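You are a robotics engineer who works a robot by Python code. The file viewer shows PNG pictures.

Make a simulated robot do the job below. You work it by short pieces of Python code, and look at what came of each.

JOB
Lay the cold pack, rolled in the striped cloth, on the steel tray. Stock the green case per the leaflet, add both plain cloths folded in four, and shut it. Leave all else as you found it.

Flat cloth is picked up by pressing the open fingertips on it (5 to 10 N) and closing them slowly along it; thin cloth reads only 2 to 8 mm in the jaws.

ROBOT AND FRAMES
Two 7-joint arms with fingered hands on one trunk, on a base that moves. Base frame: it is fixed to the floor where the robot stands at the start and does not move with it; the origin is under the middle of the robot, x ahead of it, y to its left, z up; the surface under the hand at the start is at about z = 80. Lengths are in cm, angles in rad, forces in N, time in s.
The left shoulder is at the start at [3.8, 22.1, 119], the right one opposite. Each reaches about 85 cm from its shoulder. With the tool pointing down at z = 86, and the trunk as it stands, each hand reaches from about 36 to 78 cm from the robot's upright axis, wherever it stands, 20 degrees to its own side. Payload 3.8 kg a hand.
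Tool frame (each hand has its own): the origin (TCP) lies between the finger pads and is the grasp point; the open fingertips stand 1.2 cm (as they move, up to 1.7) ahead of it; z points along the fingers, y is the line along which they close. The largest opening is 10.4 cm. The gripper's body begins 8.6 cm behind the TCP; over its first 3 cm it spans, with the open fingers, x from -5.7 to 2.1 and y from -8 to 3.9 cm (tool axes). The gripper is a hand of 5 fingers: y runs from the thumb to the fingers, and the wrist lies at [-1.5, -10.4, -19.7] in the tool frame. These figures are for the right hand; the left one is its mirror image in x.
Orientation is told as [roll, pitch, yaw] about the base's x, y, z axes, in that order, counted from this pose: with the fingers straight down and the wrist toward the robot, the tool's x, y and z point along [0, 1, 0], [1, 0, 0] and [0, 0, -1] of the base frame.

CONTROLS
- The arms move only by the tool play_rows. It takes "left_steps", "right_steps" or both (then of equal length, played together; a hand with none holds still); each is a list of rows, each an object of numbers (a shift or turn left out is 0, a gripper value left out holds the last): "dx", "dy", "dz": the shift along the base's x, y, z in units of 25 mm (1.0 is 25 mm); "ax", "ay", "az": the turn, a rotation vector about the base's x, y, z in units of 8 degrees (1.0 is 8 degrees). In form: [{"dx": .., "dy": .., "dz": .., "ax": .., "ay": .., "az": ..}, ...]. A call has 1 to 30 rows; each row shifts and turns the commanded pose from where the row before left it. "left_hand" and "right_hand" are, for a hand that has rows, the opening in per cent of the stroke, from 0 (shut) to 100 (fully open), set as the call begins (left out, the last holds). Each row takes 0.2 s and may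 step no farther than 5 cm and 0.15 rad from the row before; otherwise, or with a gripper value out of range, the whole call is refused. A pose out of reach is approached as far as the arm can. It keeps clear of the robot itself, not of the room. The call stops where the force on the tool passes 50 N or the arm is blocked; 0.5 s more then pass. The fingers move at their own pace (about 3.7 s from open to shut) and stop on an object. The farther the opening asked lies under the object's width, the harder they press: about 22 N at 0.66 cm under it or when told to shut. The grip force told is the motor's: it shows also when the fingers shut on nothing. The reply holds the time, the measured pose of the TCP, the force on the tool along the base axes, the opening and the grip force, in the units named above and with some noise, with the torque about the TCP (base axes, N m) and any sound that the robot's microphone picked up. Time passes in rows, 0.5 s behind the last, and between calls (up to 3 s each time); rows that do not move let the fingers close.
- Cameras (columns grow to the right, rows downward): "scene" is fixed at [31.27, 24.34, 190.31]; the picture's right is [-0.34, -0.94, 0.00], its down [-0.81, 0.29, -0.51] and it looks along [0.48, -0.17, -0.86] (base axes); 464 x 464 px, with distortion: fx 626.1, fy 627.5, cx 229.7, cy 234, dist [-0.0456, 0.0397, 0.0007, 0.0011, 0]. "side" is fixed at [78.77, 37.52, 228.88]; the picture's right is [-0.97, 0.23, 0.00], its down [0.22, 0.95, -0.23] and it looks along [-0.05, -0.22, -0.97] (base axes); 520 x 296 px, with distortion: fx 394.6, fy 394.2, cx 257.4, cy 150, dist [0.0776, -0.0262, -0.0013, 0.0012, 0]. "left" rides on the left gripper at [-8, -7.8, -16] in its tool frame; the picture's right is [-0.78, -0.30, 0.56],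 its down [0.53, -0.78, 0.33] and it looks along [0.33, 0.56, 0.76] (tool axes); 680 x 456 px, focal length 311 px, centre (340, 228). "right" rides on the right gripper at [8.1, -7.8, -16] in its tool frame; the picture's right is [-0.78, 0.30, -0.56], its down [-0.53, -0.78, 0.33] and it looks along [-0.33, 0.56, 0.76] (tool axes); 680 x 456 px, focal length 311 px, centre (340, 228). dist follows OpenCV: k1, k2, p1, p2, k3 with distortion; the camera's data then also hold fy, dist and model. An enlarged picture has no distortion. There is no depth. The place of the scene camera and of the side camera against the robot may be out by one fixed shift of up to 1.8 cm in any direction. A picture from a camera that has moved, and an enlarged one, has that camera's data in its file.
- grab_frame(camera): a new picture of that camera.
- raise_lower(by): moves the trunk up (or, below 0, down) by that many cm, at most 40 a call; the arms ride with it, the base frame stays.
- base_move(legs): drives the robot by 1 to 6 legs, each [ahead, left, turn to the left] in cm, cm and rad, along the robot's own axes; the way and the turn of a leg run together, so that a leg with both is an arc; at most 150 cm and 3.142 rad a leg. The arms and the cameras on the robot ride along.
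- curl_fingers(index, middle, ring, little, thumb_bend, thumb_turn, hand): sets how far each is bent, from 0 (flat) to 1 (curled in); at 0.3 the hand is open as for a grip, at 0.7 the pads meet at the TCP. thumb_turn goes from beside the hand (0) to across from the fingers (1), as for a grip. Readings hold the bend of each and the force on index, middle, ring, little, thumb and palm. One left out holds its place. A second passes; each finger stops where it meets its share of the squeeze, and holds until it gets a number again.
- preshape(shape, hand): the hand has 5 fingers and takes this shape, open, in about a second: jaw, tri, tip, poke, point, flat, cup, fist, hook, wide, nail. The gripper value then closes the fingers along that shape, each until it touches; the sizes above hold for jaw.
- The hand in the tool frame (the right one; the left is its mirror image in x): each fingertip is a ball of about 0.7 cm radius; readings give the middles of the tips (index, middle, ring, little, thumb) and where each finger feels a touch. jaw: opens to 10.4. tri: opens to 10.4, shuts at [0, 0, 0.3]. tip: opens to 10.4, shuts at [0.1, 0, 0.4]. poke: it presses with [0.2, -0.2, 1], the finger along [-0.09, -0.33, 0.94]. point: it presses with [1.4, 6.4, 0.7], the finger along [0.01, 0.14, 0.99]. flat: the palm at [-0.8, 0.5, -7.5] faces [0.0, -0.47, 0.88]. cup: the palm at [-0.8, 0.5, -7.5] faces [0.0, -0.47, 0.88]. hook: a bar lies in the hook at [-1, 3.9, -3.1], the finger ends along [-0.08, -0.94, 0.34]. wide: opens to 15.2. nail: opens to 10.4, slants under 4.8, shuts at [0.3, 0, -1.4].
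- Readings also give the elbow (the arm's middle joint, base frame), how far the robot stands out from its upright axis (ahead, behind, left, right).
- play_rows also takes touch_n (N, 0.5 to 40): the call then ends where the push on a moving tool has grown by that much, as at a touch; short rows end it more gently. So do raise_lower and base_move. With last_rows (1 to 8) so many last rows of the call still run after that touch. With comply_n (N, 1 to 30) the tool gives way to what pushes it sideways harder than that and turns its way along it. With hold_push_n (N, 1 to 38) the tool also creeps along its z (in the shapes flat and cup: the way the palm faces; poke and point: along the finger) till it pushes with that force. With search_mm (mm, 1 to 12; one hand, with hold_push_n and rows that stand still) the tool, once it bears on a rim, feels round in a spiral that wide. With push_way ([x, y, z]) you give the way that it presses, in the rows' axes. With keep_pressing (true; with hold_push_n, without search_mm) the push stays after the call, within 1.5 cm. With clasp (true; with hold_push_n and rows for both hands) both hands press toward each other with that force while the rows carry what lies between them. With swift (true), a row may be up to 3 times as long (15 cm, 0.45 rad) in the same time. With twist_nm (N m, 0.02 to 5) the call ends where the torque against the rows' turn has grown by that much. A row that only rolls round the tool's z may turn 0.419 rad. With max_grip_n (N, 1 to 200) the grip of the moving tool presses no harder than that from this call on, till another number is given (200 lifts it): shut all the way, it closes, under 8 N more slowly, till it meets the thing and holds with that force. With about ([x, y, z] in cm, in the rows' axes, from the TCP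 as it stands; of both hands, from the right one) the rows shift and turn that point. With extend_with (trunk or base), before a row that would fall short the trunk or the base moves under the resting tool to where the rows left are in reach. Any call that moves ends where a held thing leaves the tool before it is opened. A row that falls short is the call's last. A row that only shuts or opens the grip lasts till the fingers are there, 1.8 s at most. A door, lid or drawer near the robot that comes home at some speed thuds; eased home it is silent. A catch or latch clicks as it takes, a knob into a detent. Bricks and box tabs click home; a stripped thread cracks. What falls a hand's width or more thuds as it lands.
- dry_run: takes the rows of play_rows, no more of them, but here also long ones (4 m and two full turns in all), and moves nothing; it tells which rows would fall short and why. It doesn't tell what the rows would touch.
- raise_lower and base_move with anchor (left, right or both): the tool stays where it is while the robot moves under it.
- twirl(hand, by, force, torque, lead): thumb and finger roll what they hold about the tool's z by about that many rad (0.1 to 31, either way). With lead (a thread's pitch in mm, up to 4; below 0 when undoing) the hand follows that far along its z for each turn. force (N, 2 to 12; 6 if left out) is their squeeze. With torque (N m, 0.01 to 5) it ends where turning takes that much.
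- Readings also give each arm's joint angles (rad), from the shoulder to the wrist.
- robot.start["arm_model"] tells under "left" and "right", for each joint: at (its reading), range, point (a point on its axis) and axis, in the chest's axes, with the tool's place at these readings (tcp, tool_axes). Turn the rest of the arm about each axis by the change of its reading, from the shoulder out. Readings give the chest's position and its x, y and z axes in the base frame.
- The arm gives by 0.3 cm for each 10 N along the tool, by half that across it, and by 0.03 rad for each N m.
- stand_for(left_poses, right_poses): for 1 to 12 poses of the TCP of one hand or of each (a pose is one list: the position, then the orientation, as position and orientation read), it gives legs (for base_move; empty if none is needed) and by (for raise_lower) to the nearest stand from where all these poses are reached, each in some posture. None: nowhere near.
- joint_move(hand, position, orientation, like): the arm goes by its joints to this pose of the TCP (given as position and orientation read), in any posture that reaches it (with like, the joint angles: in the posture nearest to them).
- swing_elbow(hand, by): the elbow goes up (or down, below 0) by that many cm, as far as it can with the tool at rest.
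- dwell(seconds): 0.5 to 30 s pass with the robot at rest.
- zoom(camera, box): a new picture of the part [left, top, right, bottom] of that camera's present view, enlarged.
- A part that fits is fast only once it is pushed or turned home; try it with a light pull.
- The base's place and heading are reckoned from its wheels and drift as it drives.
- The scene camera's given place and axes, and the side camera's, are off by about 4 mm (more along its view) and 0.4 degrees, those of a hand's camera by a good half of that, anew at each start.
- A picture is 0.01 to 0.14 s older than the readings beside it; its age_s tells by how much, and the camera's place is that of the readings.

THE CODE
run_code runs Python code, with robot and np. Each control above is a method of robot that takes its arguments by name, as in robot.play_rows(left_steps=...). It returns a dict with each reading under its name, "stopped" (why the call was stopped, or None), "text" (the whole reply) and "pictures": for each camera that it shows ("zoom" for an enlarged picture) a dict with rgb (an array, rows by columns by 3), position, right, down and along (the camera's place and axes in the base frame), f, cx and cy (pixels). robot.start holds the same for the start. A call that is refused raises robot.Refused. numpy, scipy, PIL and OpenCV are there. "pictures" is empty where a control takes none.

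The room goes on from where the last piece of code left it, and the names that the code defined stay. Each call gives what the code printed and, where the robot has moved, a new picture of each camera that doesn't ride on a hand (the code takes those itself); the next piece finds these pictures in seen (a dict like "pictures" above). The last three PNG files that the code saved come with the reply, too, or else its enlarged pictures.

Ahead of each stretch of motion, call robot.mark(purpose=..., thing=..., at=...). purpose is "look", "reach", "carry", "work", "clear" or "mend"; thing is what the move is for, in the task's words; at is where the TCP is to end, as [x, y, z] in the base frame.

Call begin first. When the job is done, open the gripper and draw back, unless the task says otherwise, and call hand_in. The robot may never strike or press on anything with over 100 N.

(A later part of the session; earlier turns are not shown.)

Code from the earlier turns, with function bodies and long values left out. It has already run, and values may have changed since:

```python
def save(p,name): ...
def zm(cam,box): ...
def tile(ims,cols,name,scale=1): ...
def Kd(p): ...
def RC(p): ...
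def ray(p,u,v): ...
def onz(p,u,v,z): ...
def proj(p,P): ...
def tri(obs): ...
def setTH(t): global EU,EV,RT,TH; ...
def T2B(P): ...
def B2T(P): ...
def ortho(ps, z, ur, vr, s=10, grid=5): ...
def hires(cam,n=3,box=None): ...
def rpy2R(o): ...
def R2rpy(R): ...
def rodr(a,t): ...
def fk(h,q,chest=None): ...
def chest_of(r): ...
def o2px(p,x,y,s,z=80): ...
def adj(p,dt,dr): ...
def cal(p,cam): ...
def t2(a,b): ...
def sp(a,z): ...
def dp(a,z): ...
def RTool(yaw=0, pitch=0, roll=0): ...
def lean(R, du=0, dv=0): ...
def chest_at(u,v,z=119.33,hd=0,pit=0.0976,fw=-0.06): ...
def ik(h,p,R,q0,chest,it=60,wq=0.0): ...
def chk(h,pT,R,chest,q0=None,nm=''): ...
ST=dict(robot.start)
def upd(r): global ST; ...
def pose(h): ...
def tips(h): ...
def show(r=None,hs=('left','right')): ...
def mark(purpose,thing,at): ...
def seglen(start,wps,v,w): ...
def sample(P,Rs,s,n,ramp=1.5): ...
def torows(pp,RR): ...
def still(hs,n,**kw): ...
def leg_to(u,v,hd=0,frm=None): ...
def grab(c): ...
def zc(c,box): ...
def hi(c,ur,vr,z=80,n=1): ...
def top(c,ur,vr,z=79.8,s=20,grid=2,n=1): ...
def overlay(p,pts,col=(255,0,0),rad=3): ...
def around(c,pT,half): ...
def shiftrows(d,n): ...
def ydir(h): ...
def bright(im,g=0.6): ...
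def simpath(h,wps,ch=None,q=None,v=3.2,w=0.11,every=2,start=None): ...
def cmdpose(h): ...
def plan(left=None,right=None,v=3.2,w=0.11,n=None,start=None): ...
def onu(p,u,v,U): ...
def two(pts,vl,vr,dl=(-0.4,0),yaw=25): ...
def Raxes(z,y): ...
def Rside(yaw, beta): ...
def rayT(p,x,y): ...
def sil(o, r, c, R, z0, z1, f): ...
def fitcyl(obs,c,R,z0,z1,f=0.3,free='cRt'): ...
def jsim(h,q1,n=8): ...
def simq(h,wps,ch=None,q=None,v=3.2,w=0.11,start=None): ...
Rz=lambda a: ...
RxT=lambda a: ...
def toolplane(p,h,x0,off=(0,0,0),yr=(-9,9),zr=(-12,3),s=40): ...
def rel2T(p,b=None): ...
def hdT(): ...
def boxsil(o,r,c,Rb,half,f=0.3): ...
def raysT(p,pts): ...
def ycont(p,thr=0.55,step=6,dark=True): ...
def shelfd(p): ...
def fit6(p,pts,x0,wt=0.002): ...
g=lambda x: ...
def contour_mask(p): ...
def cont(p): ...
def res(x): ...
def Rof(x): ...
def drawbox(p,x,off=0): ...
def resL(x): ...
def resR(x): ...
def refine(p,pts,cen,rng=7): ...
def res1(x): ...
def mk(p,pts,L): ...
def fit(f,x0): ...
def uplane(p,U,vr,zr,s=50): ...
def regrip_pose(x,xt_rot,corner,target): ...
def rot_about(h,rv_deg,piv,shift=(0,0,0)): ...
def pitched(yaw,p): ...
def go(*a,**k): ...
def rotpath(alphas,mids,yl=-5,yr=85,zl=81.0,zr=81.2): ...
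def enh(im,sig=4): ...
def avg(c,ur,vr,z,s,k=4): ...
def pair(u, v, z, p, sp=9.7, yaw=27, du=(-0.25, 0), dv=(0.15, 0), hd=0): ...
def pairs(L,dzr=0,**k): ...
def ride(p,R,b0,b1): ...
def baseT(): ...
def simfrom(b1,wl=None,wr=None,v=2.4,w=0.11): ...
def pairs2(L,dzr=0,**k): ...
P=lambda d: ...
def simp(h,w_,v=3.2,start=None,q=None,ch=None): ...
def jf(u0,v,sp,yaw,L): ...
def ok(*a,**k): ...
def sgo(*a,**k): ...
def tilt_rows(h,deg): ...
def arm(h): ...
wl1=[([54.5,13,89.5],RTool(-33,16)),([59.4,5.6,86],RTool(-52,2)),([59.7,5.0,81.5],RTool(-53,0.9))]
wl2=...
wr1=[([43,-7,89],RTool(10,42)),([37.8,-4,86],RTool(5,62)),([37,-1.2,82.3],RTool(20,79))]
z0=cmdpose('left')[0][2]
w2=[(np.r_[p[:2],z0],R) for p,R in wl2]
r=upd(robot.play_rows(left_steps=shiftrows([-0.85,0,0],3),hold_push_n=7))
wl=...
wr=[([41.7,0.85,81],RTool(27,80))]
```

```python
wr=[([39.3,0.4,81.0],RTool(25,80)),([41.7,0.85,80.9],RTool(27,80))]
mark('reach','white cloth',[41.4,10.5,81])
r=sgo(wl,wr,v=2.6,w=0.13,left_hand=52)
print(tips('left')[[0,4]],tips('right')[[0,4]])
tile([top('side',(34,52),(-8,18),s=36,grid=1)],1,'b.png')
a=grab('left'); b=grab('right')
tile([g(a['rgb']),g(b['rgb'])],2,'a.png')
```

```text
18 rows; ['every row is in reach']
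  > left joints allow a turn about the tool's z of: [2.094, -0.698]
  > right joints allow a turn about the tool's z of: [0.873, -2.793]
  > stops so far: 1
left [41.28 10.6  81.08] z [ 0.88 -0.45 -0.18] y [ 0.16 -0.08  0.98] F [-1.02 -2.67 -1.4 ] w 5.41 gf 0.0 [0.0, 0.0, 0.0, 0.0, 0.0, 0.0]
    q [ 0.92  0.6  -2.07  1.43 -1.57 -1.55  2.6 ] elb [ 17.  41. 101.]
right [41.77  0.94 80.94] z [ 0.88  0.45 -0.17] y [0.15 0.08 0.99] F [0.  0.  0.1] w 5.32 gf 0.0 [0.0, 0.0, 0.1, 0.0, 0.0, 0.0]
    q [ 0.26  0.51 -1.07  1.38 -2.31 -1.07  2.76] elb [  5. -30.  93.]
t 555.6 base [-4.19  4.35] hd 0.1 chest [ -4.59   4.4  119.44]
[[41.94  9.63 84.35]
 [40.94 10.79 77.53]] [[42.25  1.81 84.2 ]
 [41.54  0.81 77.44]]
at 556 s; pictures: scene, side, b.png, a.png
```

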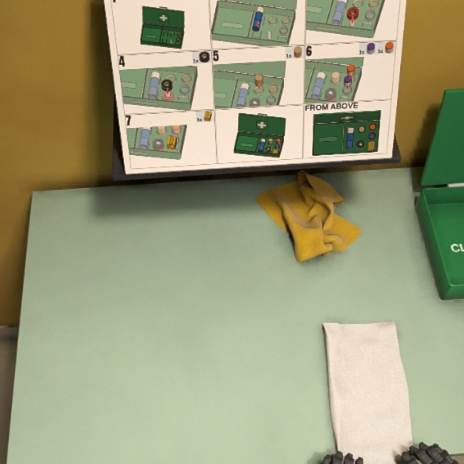

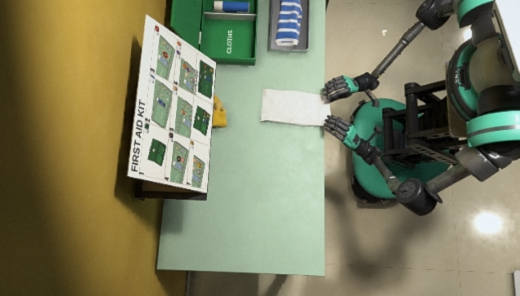

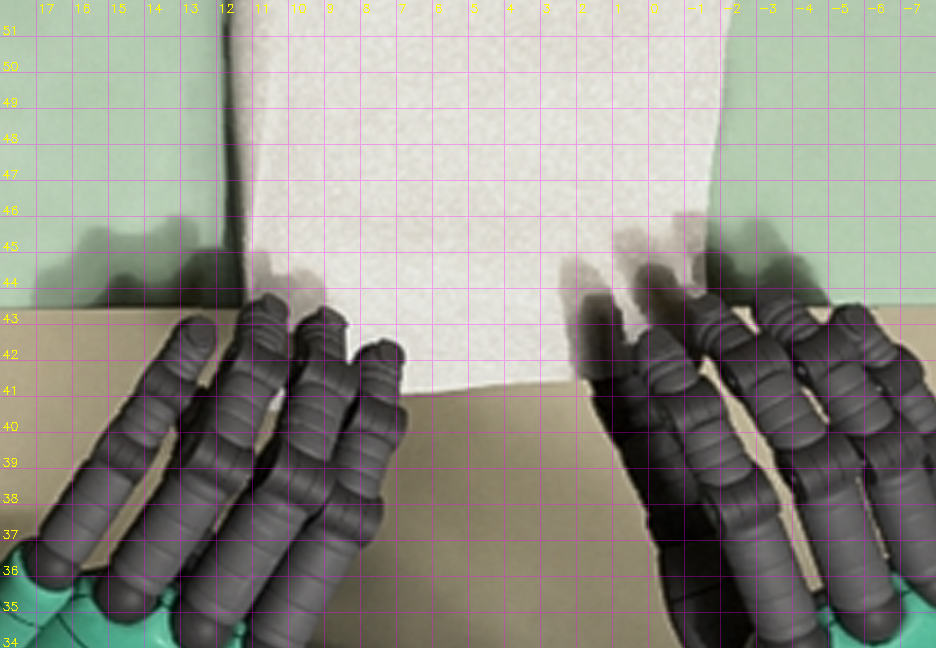

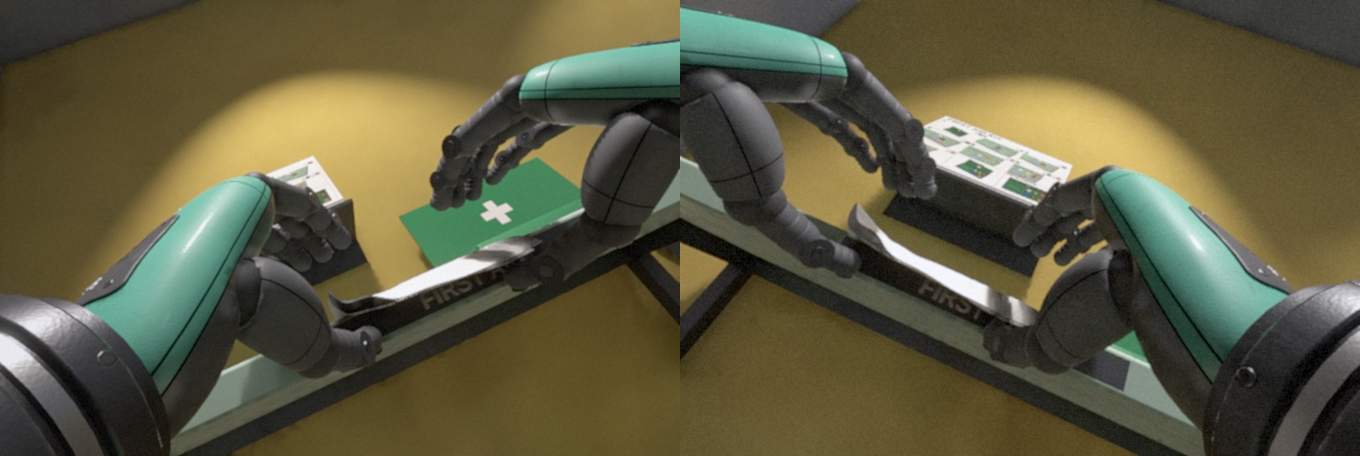

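```python
r=upd(robot.play_rows(left_steps=shiftrows([0.2,0,-0.3],3)+[{'dx':0}]*8,right_steps=shiftrows([0,0,-0.15],3)+[{'dx':0}]*8,left_hand=0,right_hand=0,max_grip_n=18)); show(r)
a=zc('left',[250,170,580,390]); b=zc('right',[100,170,430,390])
tile([g(a['rgb']),g(b['rgb'])],2,'a.png')
wl,wr=pairs([(41.6,5.7,82.5,80),(44,5.7,90,72),(49,5.5,102,56),(52,5.0,116,42)],sp=9.7,yaw=27)
simp('left',wl,v=2.6); simp('right',wr,v=2.6); ok(wl,wr,v=2.6)
```

```text
> left joints allow a turn about the tool's z of: [2.094, -0.698]
  > right joints allow a turn about the tool's z of: [0.873, -2.793]
  > stops so far: 1
left [41.42 10.6  80.7 ] z [ 0.88 -0.45 -0.18] y [ 0.16 -0.08  0.98] F [-0.98 -2.45 -1.7 ] w 0.0 gf 18.3 [0.0, 0.1, 0.0, 0.0, 0.0, 0.1]
    q [ 0.91  0.58 -2.06  1.41 -1.57 -1.55  2.61] elb [ 17.  41. 100.]
right [41.67  0.92 80.73] z [ 0.88  0.45 -0.17] y [0.15 0.08 0.99] F [-1.9   0.09  0.1 ] w 0.0 gf 18.1 [0.0, 0.0, 0.0, 0.1, 2.1, 0.0]
    q [ 0.26  0.51 -1.07  1.37 -2.31 -1.07  2.77] elb [  5. -30.  93.]
t 558.3 base [-4.19  4.35] hd 0.1 chest [ -4.61   4.4  119.44]
left n 17 end [ 1.95  1.   -1.79  2.17  0.26 -0.72  1.81] E 0.00 dq 0.19 mg [1.01 0.99 0.5  0.3  1.29 0.46 0.39] j6 -1.55..-0.72 wr [ 33.2  21.  121.8] elb [ 17.  50. 124.]
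right n 17 end [ 1.06  0.79 -0.83  2.15  0.37 -0.92  1.15] E 0.00 dq 0.47 mg [1.25 0.91 1.5  0.32 0.56 0.93 0.24] j6 -1.07..-0.32 wr [ 33.4 -10.8 121.8] elb [ 19. -37. 108.]
16 rows; ['every row is in reach']
at 559 s; pictures: scene, side, a.png
```

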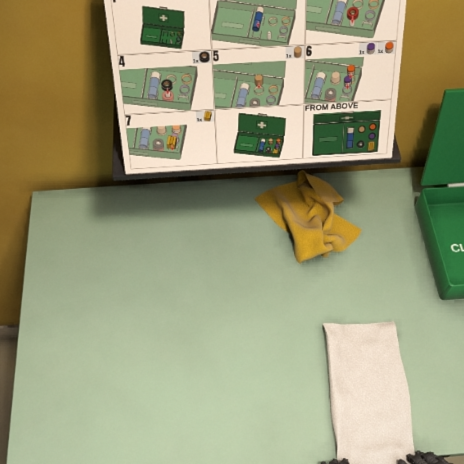

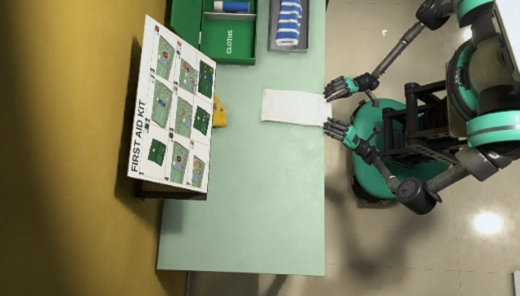

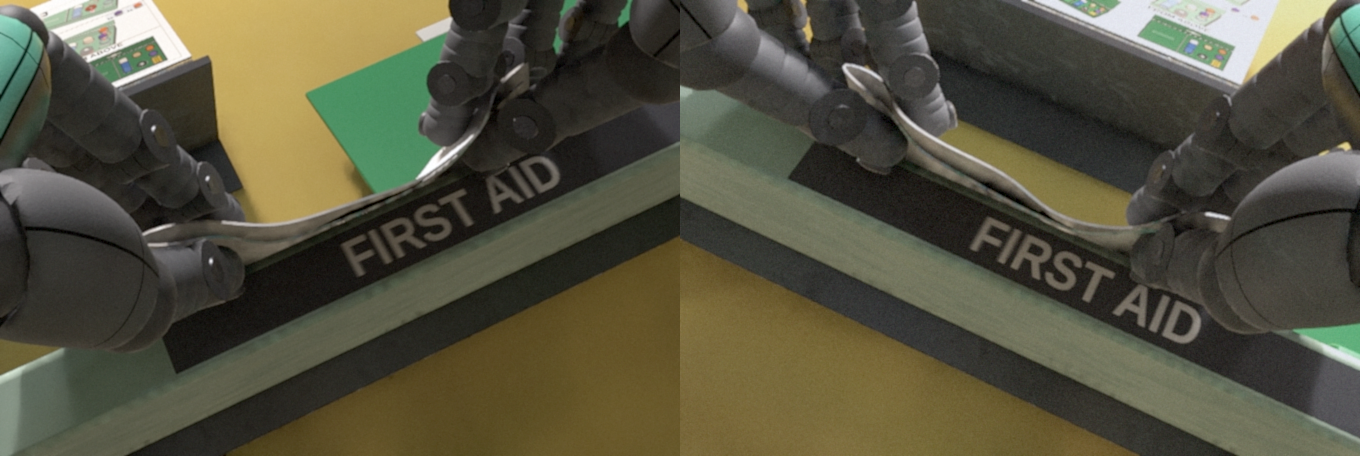

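```python
mark('carry','white cloth',[73.5,-23,116])
r=go(wl,wr,v=2.4)
a=grab('left'); b=grab('right')
tile([g(a['rgb']),g(b['rgb'])],2,'a.png')
tile([around('scene',[54,5,98],22)['rgb'],around('side',[54,5,98],22)['rgb']],2,'b.png',scale=1.4)
JL=[(75,113,32),(75.8,107,26),(80.5,102,23),(86,96.5,20),(90,92,20),(87,92,20),(83,90,19),(80,87,17),(78,84.5,15)]
wl,wr=pairs([(u,-23,z,p) for u,z,p in JL],sp=9.7,yaw=27)
for ub in (16,18):
    simfrom((ub,-23,0),wl,wr,v=1.8)
```

```text
> left joints allow a turn about the tool's z of: [5.934, -2.094]
  > right joints allow a turn about the tool's z of: [2.094, -0.698]
  > stops so far: 1
left [ 51.84  10.   116.04] z [ 0.59 -0.45 -0.67] y [ 0.72 -0.08  0.69] F [-0.42 -1.47 -1.1 ] w 0.0 gf 18.4 [0.0, 0.1, 0.0, 0.0, 0.0, 0.1]
    q [ 1.95  1.   -1.79  2.17  0.25 -0.72  1.81] elb [ 17.  50. 124.]
right [ 52.04   0.21 115.98] z [ 0.58  0.45 -0.68] y [0.73 0.08 0.68] F [0.04 0.22 0.2 ] w 0.0 gf 8.1 [0.1, 0.0, 0.0, 0.0, 0.0, 0.0]
    q [ 1.05  0.78 -0.82  2.15  0.36 -0.93  1.14] elb [ 19. -37. 108.]
t 562.7 base [-4.19  4.35] hd 0.1 chest [ -4.58   4.38 119.43]
left start [ 72.  -17.4 116. ] end [ 1.37  0.67 -1.76  1.51  0.29 -0.4   1.74] E 0.00 dq 0.13 margin [0.97 0.76 0.47 0.34 2.12 1.28 1.19] j6max -0.10 wr [64. -7. 98.] elb [ 43.  15. 111.]
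right start [ 72.2 -27.2 116. ] end [ 0.84  0.58 -1.01  1.5   0.53 -0.57  0.95] E 0.00 dq 0.13 margin [1.8  0.75 1.49 0.36 1.93 1.06 1.86] j6max -0.46 wr [ 64. -39.  98.] elb [ 38. -59. 101.]
left start [ 74.  -17.4 116. ] end [ 1.37  0.71 -1.79  1.6   0.22 -0.45  1.82] E 0.00 dq 0.14 margin [0.98 0.86 0.57 0.34 2.28 1.28 1.18] j6max -0.19 wr [64. -7. 98.] elb [ 44.  16. 111.]
right start [ 74.2 -27.2 116. ] end [ 0.79  0.62 -1.    1.59  0.47 -0.6   1.01] E 0.00 dq 0.12 margin [1.85 0.82 1.51 0.36 2.05 1.04 1.86] j6max -0.50 wr [ 64. -39.  98.] elb [ 39. -60. 101.]
at 563 s; pictures: scene, side, a.png, b.png
```

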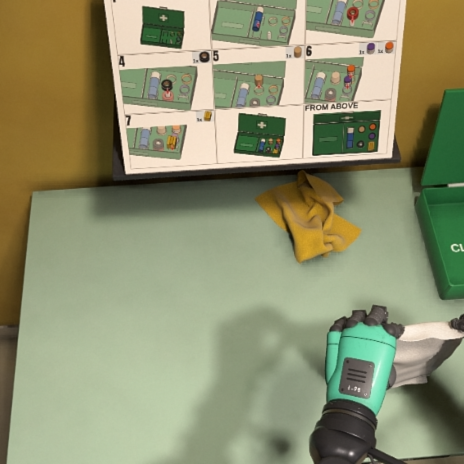

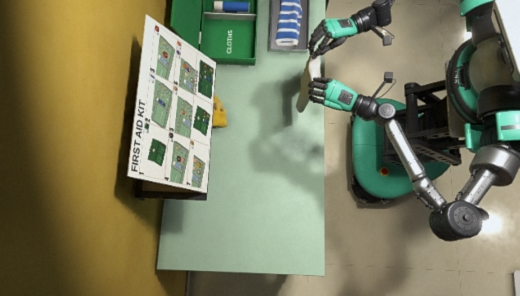

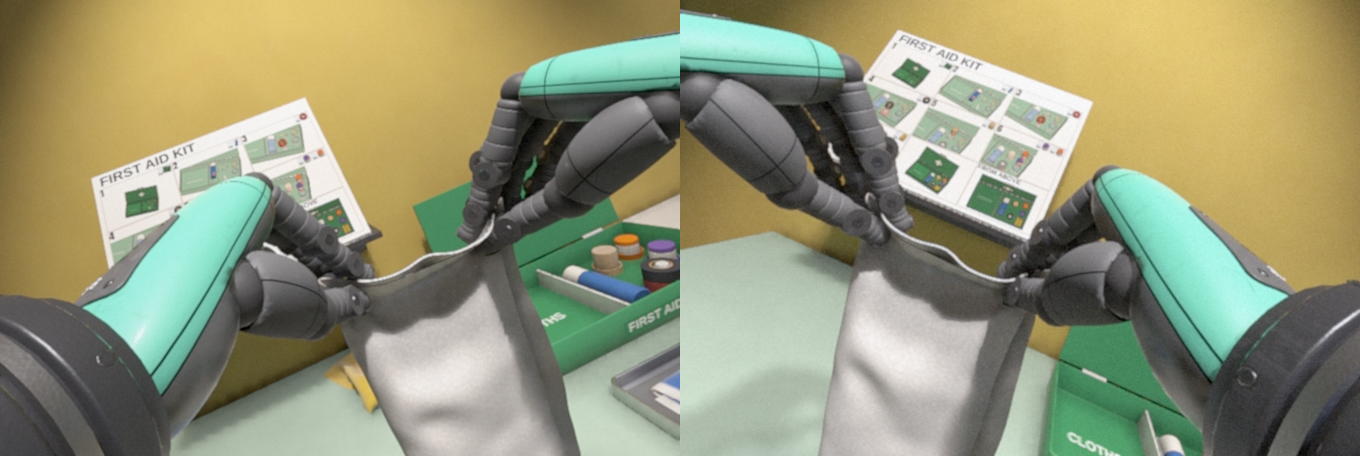

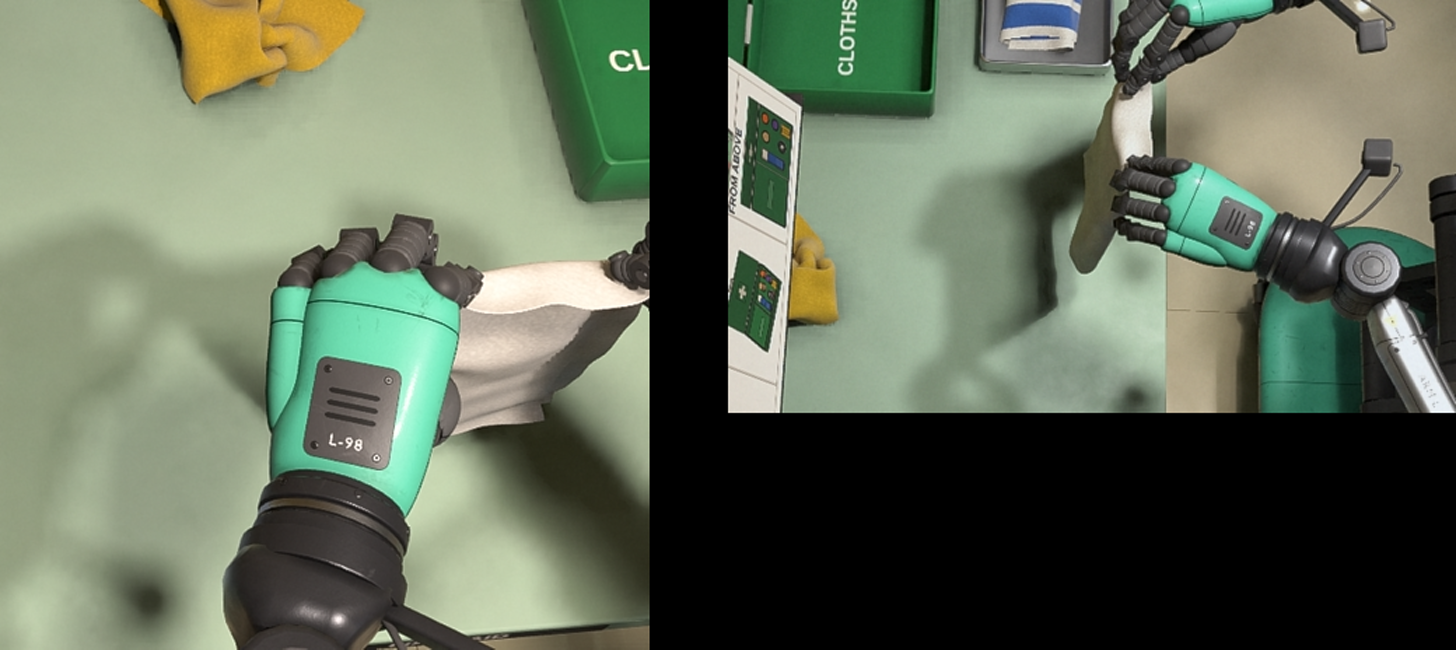

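```python
a=zc('left',[430,170,580,290]); b=zc('right',[260,230,400,340])
tile([g(a['rgb']),g(b['rgb'])],2,'a.png')
A=around('scene',[54,5,90],11); B=around('side',[54,5,90],11)
tile([A['rgb'],B['rgb']],2,'b.png',scale=1.5); print(A['rgb'].shape,B['rgb'].shape)
print(ST['right_fingertips'],ST['right_bend'],ST['left_fingertips'],ST['left_bend'])
```

```text
(464, 464, 3) (295, 520, 3)
[[0.69, 0.28, 0.38], [-1.12, 0.36, 0.5], [-2.8, 0.04, -0.06], [-4.23, 0.21, -1.19], [-0.14, -0.68, 0.35]] [0.69, 0.7, 0.72, 0.72, 0.7, 1.0] [[-1.13, 0.07, 0.39], [0.93, 0.45, 0.63], [2.79, -0.09, 0.17], [4.35, 0.19, -1.32], [-0.15, -1.12, 0.44]] [0.69, 0.7, 0.72, 0.72, 0.7, 1.0]
at 564 s; pictures: a.png, b.png
```

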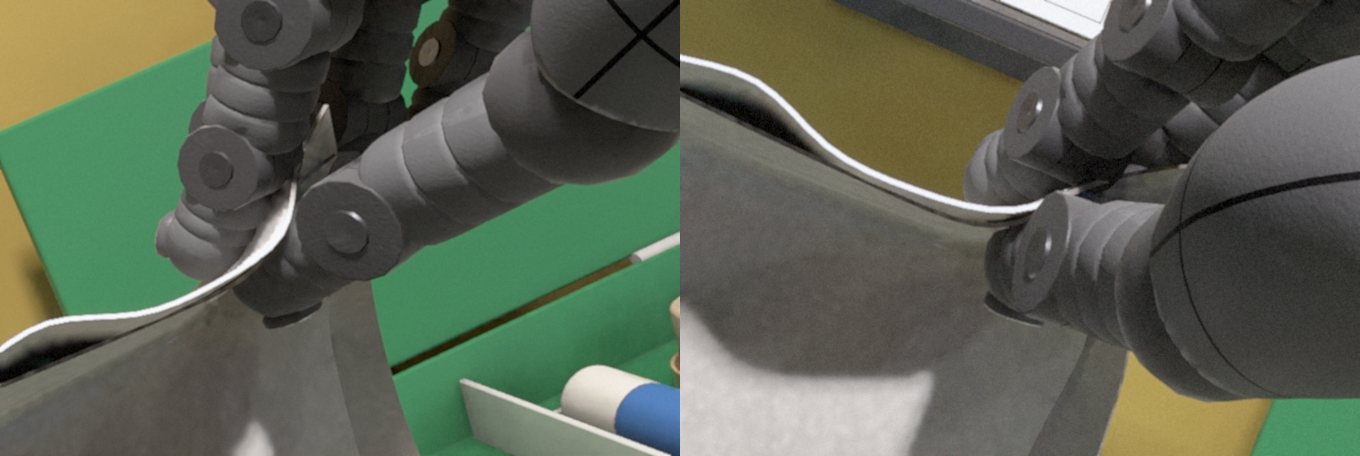

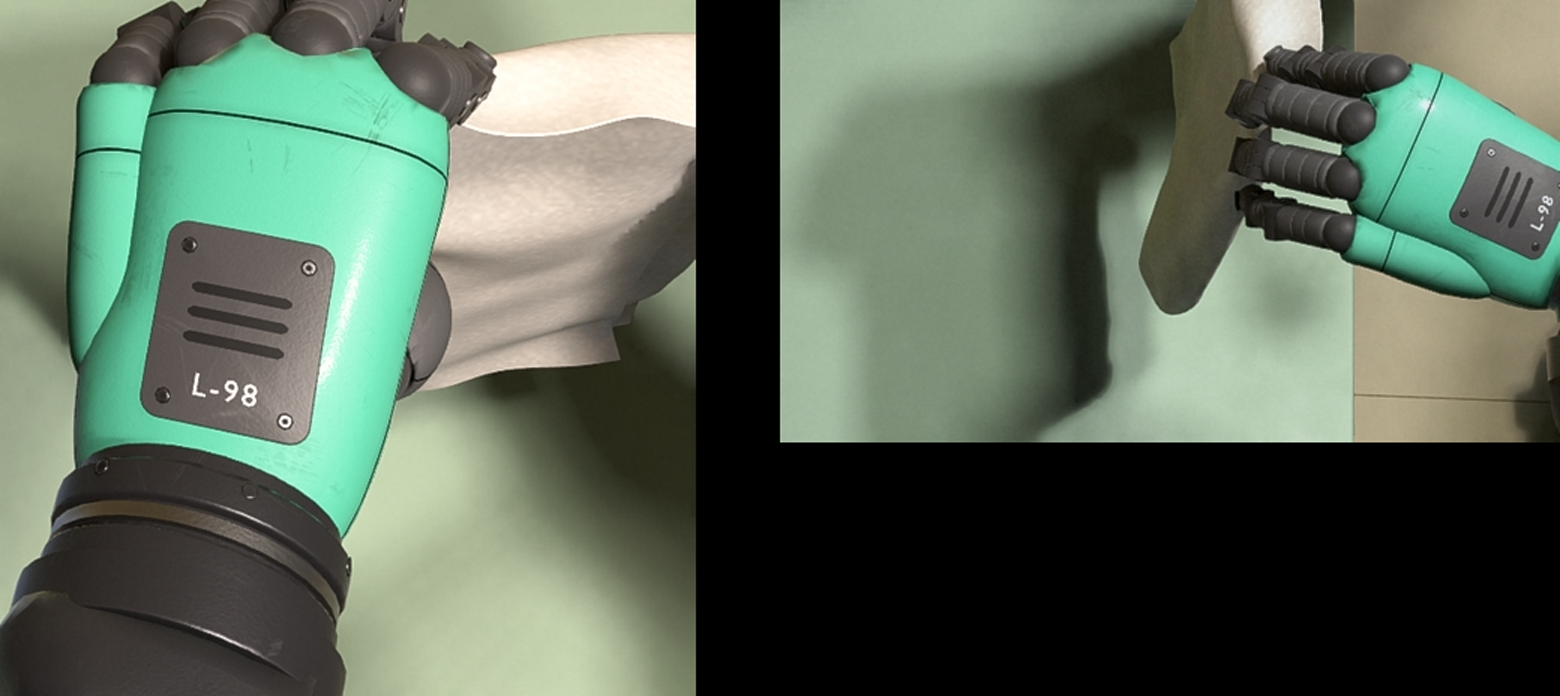

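```python
pL=grab('left'); p,R=pose('right'); pB=T2B(p)
def ontool(pic,x,y,X=0):
    o,r=ray(pic,x,y); ot=R.T@(o-pB); rt=R.T@r; return ot+rt*(X-ot[0])/rt[0]
TH_pts=[ontool(pL,*xy) for xy in [(490,252),(515,238),(540,218),(575,206),(610,190),(650,165),(675,140)]]
print(np.round(TH_pts,1))
FB=[ontool(pL,*xy,X=0.6) for xy in [(459,232),(470,180),(471,155),(490,120),(503,85)]]; print(np.round(FB,1))
print(B2T(onz(A,619/1.5,360/1.5,89.5)),B2T(onz(B,1172/1.5-520,312/1.5,89.5)),B2T(onz(B,1140/1.5-520,268/1.5,89.5)))
for pp in (10,15,20,25):
    q,Rr=pair(0,0,0,pp)[1]; Rt=np.array([B2T(Rr[:,i]) for i in range(3)]).T
    print(pp,[tuple((Rt@(t+np.array([0,-1.4*max(0,1+t[2]/9.5),0])))[[0,2]].round(1)) for t in TH_pts], 'back',[tuple((Rt@t)[[0,2]].round(1)) for t in FB])
```

```text
[[ 0.  -1.6  1.1]
 [ 0.  -2.1 -0.8]
 [ 0.  -2.3 -2.7]
 [ 0.  -3.1 -4.4]
 [ 0.  -3.7 -5.9]
 [ 0.  -4.  -7.5]
 [ 0.  -3.9 -8.6]]
[[ 0.6  0.6  1.4]
 [ 0.6  2.2 -1.9]
 [ 0.6  3.1 -3.1]
 [ 0.6  3.3 -5.4]
 [ 0.6  3.8 -7.2]]
[53.09 -3.31 89.5 ] [53.79  9.49 89.5 ] [55.39  7.29 89.5 ]
10 [(np.float64(-3.0), np.float64(-1.6)), (np.float64(-3.4), np.float64(0.1)), (np.float64(-3.6), np.float64(1.8)), (np.float64(-4.4), np.float64(3.1)), (np.float64(-4.9), np.float64(4.4)), (np.float64(-5.2), np.float64(5.8)), (np.float64(-5.1), np.float64(6.9))] back [(np.float64(0.7), np.float64(-0.9)), (np.float64(1.8), np.float64(2.3)), (np.float64(2.5), np.float64(3.6)), (np.float64(2.4), np.float64(5.7)), (np.float64(2.6), np.float64(7.4))]
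15 [(np.float64(-2.8), np.float64(-1.8)), (np.float64(-3.4), np.float64(-0.2)), (np.float64(-3.8), np.float64(1.4)), (np.float64(-4.7), np.float64(2.7)), (np.float64(-5.3), np.float64(3.9)), (np.float64(-5.7), np.float64(5.3)), (np.float64(-5.7), np.float64(6.4))] back [(np.float64(0.8), np.float64(-0.8)), (np.float64(1.6), np.float64(2.5)), (np.float64(2.2), np.float64(3.8)), (np.float64(1.9), np.float64(5.9)), (np.float64(2.0), np.float64(7.6))]
20 [(np.float64(-2.6), np.float64(-2.1)), (np.float64(-3.4), np.float64(-0.5)), (np.float64(-3.9), np.float64(1.1)), (np.float64(-4.9), np.float64(2.3)), (np.float64(-5.6), np.float64(3.4)), (np.float64(-6.1), np.float64(4.8)), (np.float64(-6.2), np.float64(5.9))] back [(np.float64(0.9), np.float64(-0.7)), (np.float64(1.4), np.float64(2.6)), (np.float64(1.9), np.float64(4.0)), (np.float64(1.4), np.float64(6.0)), (np.float64(1.3), np.float64(7.7))]
25 [(np.float64(-2.4), np.float64(-2.3)), (np.float64(-3.3), np.float64(-0.8)), (np.float64(-4.0), np.float64(0.8)), (np.float64(-5.1), np.float64(1.9)), (np.float64(-5.9), np.float64(2.9)), (np.float64(-6.5), np.float64(4.2)), (np.float64(-6.7), np.float64(5.3))] back [(np.float64(0.9), np.float64(-0.7)), (np.float64(1.1), np.float64(2.7)), (np.float64(1.5), np.float64(4.1)), (np.float64(0.9), np.float64(6.1)), (np.float64(0.6), np.float64(7.8))]
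at 564 s; pictures: none, as the robot has not moved
```

```python
r=upd(robot.base_move(legs=[leg_to(17.5,-22.2,0)])); show(r)
a=grab('left'); b=grab('right')
tile([g(a['rgb']),g(b['rgb'])],2,'a.png')
tile([top('side',(64,98),(-40,-6),z=86,s=22,grid=2),top('side',(64,98),(-40,-6),z=89.5,s=22,grid=2)],2,'b.png')
```

```text
> stops so far: 1
left [ 73.88 -17.04 116.02] z [ 0.59 -0.44 -0.68] y [ 0.73 -0.08  0.68] F [-0.18 -2.33 -1.  ] w 0.0 gf 17.5 [0.1, 0.0, 0.0, 0.1, 0.1, 0.0]
    q [ 1.95  1.   -1.79  2.17  0.26 -0.73  1.81] elb [ 39.  22. 124.]
right [ 74.15 -26.9  115.96] z [ 0.58  0.45 -0.68] y [0.73 0.08 0.68] F [0.24 0.27 0.  ] w 0.0 gf 8.2 [0.0, 0.1, 0.0, 0.0, 0.0, 0.1]
    q [ 1.05  0.78 -0.82  2.15  0.36 -0.93  1.14] elb [ 41. -64. 108.]
t 566.4 base [ 17.66 -22.81] hd 0.5 chest [ 17.53 -22.86 119.41]
at 567 s; pictures: scene, side, a.png, b.png
```

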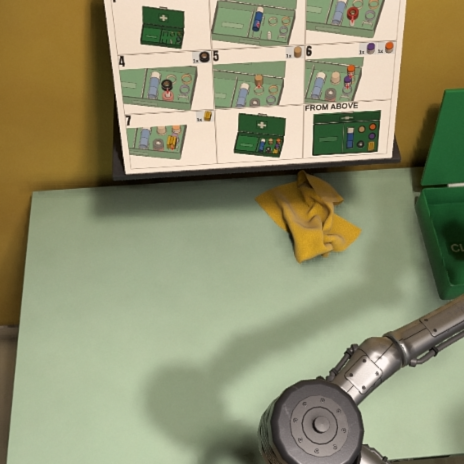

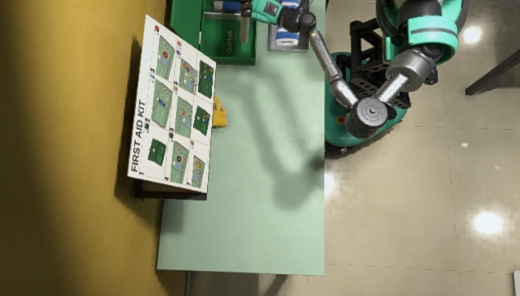

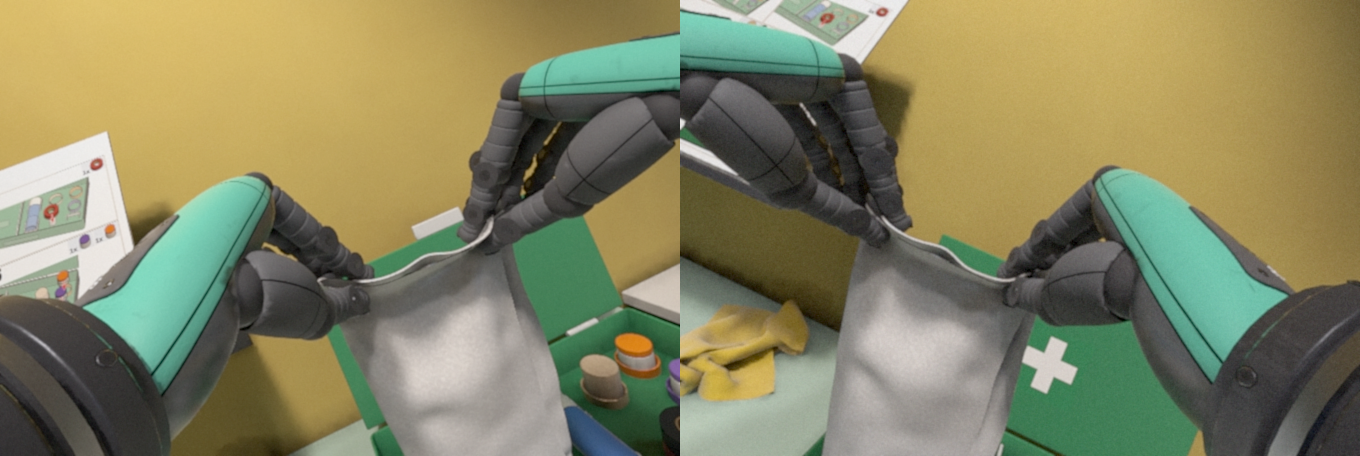

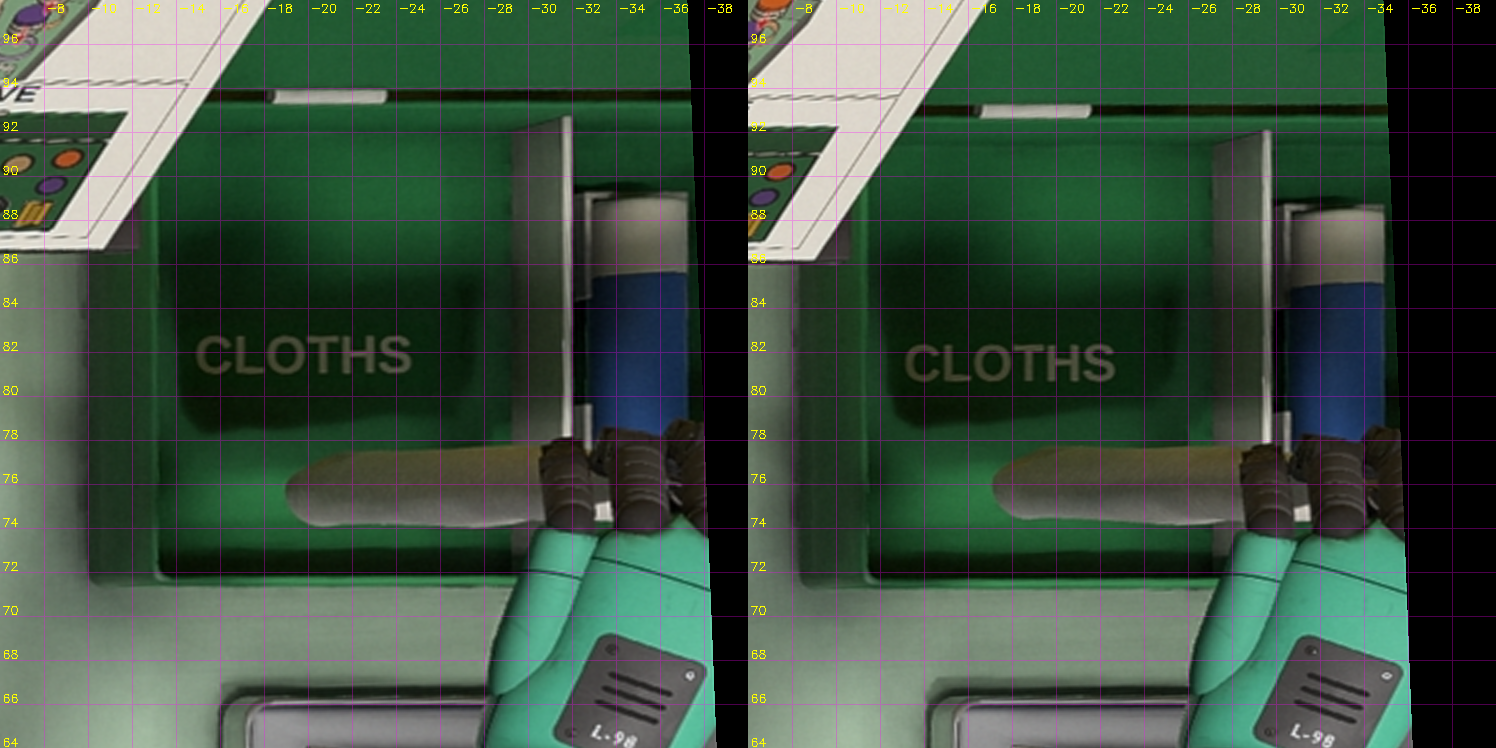

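```python
wl,wr=pairs([(73.4,-21.2,110,36),(73.6,-21.2,106.5,32),(78.5,-21.5,101.7,28),(84,-22,96.3,25),(88,-22.3,92.5,24),(89.6,-22.5,91,24)],sp=9.7,yaw=27)
simp('left',wl,v=1.8); simp('right',wr,v=1.8)
mark('work','white cloth',[89.6,-22.5,91])
r=sgo(wl,wr,v=1.8)
a=grab('left'); b=grab('right')
tile([g(a['rgb']),g(b['rgb'])],2,'a.png')
tile([g(top('side',(68,98),(-38,-8),z=80.6,s=24,grid=2)),g(top('scene',(68,98),(-38,-8),z=80.6,s=24,grid=2))],2,'b.png')
```

```text
left n 21 end [ 1.53  0.49 -1.88  1.17  0.22 -0.22  1.9 ] E 0.00 dq 0.10 mg [1.02 0.89 0.67 0.33 2.6  1.28 1.1 ] j6 -0.73..-0.22 wr [ 73.5  -6.5 102.3] elb [ 48.  11. 115.]
right n 21 end [ 1.1   0.44 -1.11  1.16  0.67 -0.4   0.82] E 0.00 dq 0.10 mg [1.87 0.84 1.46 0.36 2.2  1.07 1.82] j6 -0.94..-0.40 wr [ 73.7 -38.3 102.3] elb [ 45. -55. 105.]
20 rows; ['every row is in reach']
  > left joints allow a turn about the tool's z of: [0.873, -1.745]
  > right joints allow a turn about the tool's z of: [1.745, -0.175]
  > stops so far: 1
left [ 89.22 -17.43  91.06] z [ 0.35 -0.45 -0.82] y [ 0.9  -0.08  0.42] F [ 0.08 -1.02 -0.8 ] w 0.0 gf 17.9 [0.0, 0.1, 0.0, 0.0, 0.1, 0.1]
    q [ 1.52  0.49 -1.85  1.17  0.24 -0.22  1.85] elb [ 48.  11. 114.]
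right [ 89.46 -27.21  91.05] z [ 0.34  0.45 -0.82] y [0.9  0.08 0.42] F [ 0.12 -0.07  0.  ] w 0.0 gf 8.0 [0.0, 0.0, 0.0, 0.0, 0.0, 0.0]
    q [ 1.09  0.44 -1.1   1.16  0.68 -0.4   0.81] elb [ 45. -55. 105.]
t 572.1 base [ 17.63 -22.79] hd 0.5 chest [ 17.42 -22.78 119.43]
at 572 s; pictures: scene, side, a.png, b.png
```

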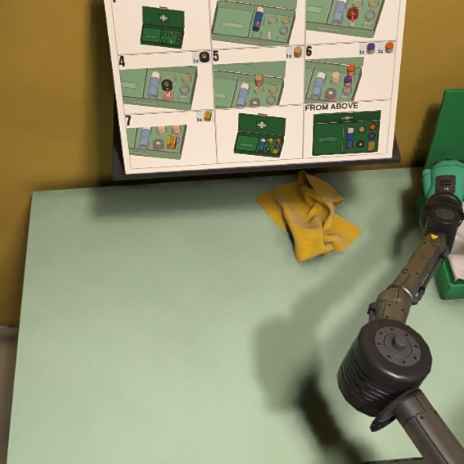

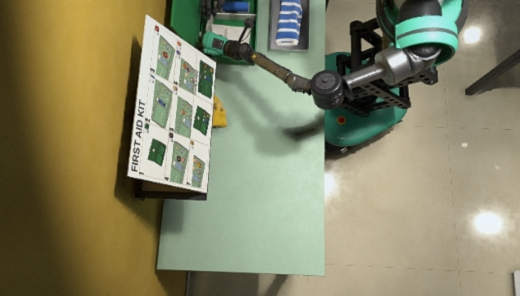

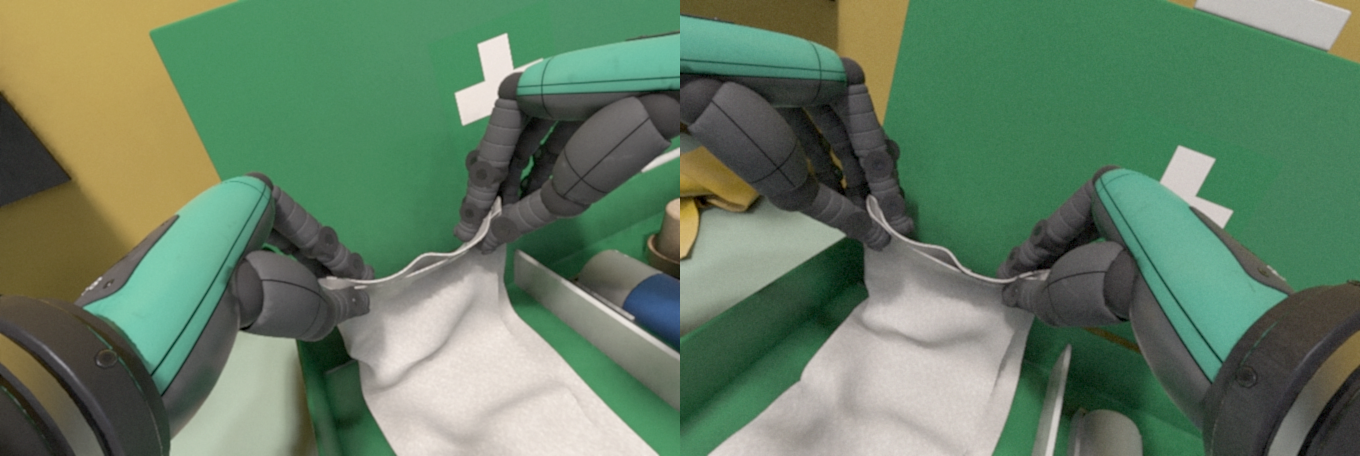

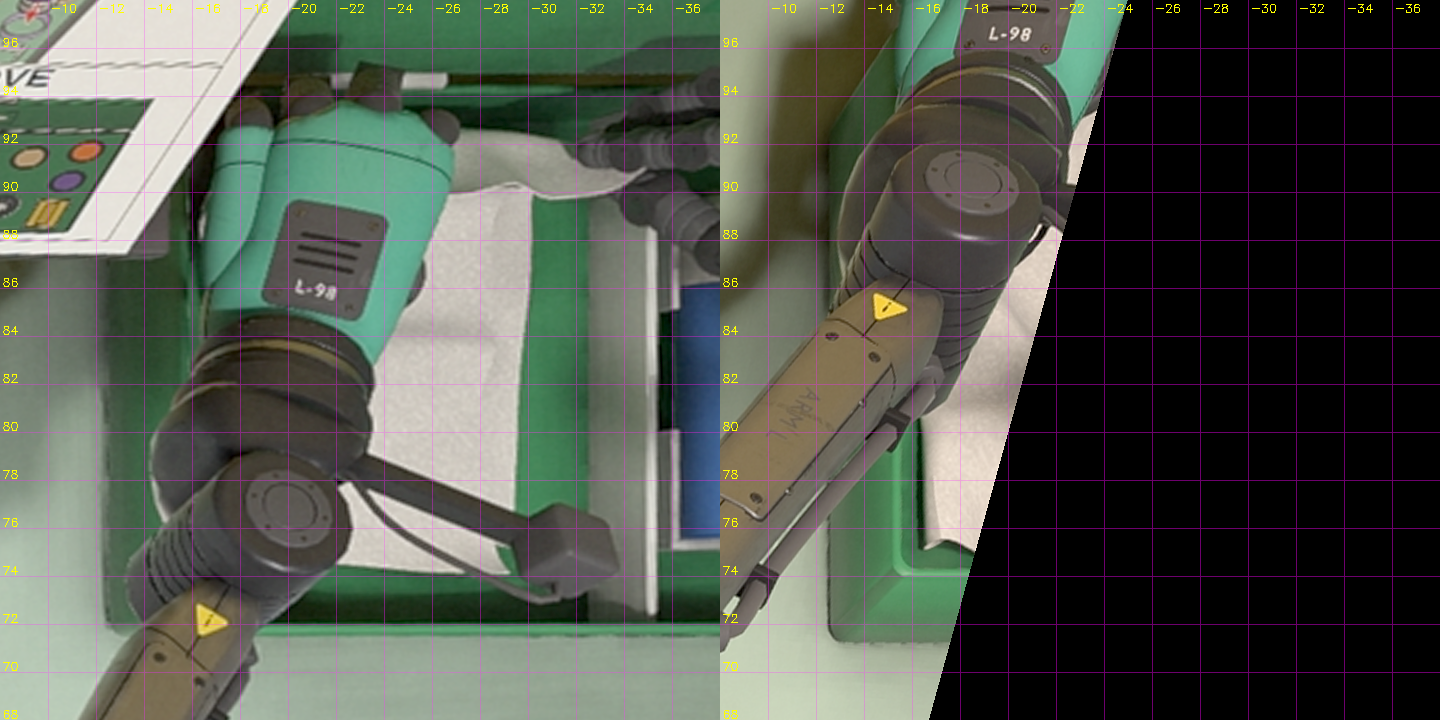

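```python
wl,wr=pairs([(87,-22.5,91.1,26),(83.3,-22.6,90.7,30),(80,-22.7,88.8,35),(78.4,-22.8,87.6,38)],sp=9.7,yaw=27)
simp('left',wl,v=1.6); simp('right',wr,v=1.6)
mark('work','white cloth',[77.5,-23,86.2])
r=sgo(wl,wr,v=1.5)
a=grab('left'); b=grab('right')
tile([g(a['rgb']),g(b['rgb'])],2,'a.png')
print(tips('left'),tips('right'))
tile([g(top('side',(68,94),(-38,-8),z=81.5,s=28,grid=2)),g(top('side',(68,94),(-38,-8),z=87.5,s=28,grid=2))],2,'b.png')
```

```text
left n 10 end [ 0.99  0.75 -1.43  1.67 -0.6  -0.52  2.08] E 0.00 dq 0.14 mg [1.45 0.9  0.72 0.85 2.26 1.49 0.92] j6 -0.52..-0.22 wr [60.  -6.8 94.7] elb [ 40.  17. 105.]
right n 10 end [ 0.48  0.52 -0.72  1.66 -0.14 -0.34  1.11] E 0.00 dq 0.11 mg [1.63 0.84 1.46 0.85 2.19 1.55 1.89] j6 -0.46..-0.34 wr [ 60.3 -38.6  94.7] elb [ 33. -58.  95.]
10 rows; ['every row is in reach']
  > left joints allow a turn about the tool's z of: [0.349, -3.316]
  > right joints allow a turn about the tool's z of: [1.396, -5.411]
  > stops so far: 1
left [ 78.16 -17.79  87.6 ] z [ 0.54 -0.44 -0.72] y [ 0.78 -0.08  0.63] F [-0.29 -2.68 -0.5 ] w 0.0 gf 18.2 [0.0, 0.0, 0.1, 0.0, 0.0, 0.0]
    q [ 1.03  0.75 -1.48  1.67 -0.6  -0.54  2.12] elb [ 40.  17. 106.]
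right [ 78.49 -27.69  87.59] z [ 0.53  0.44 -0.72] y [0.78 0.08 0.63] F [ 0.08  1.58 -0.2 ] w 0.0 gf 7.8 [0.0, 0.0, 0.0, 0.0, 0.1, 0.0]
    q [ 0.47  0.51 -0.71  1.67 -0.12 -0.35  1.07] elb [ 33. -57.  95.]
t 574.7 base [ 17.64 -22.79] hd 0.5 chest [ 17.44 -22.78 119.43]
[[ 78.05 -18.97  87.71]
 [ 79.11 -17.23  87.16]
 [ 79.11 -15.36  86.57]
 [ 79.05 -13.33  87.35]
 [ 77.61 -18.03  86.58]] [[ 78.67 -26.88  87.7 ]
 [ 79.41 -28.44  87.12]
 [ 79.43 -30.22  86.82]
 [ 79.44 -31.98  87.31]
 [ 78.19 -27.72  86.87]]
at 575 s; pictures: scene, side, a.png, b.png
```

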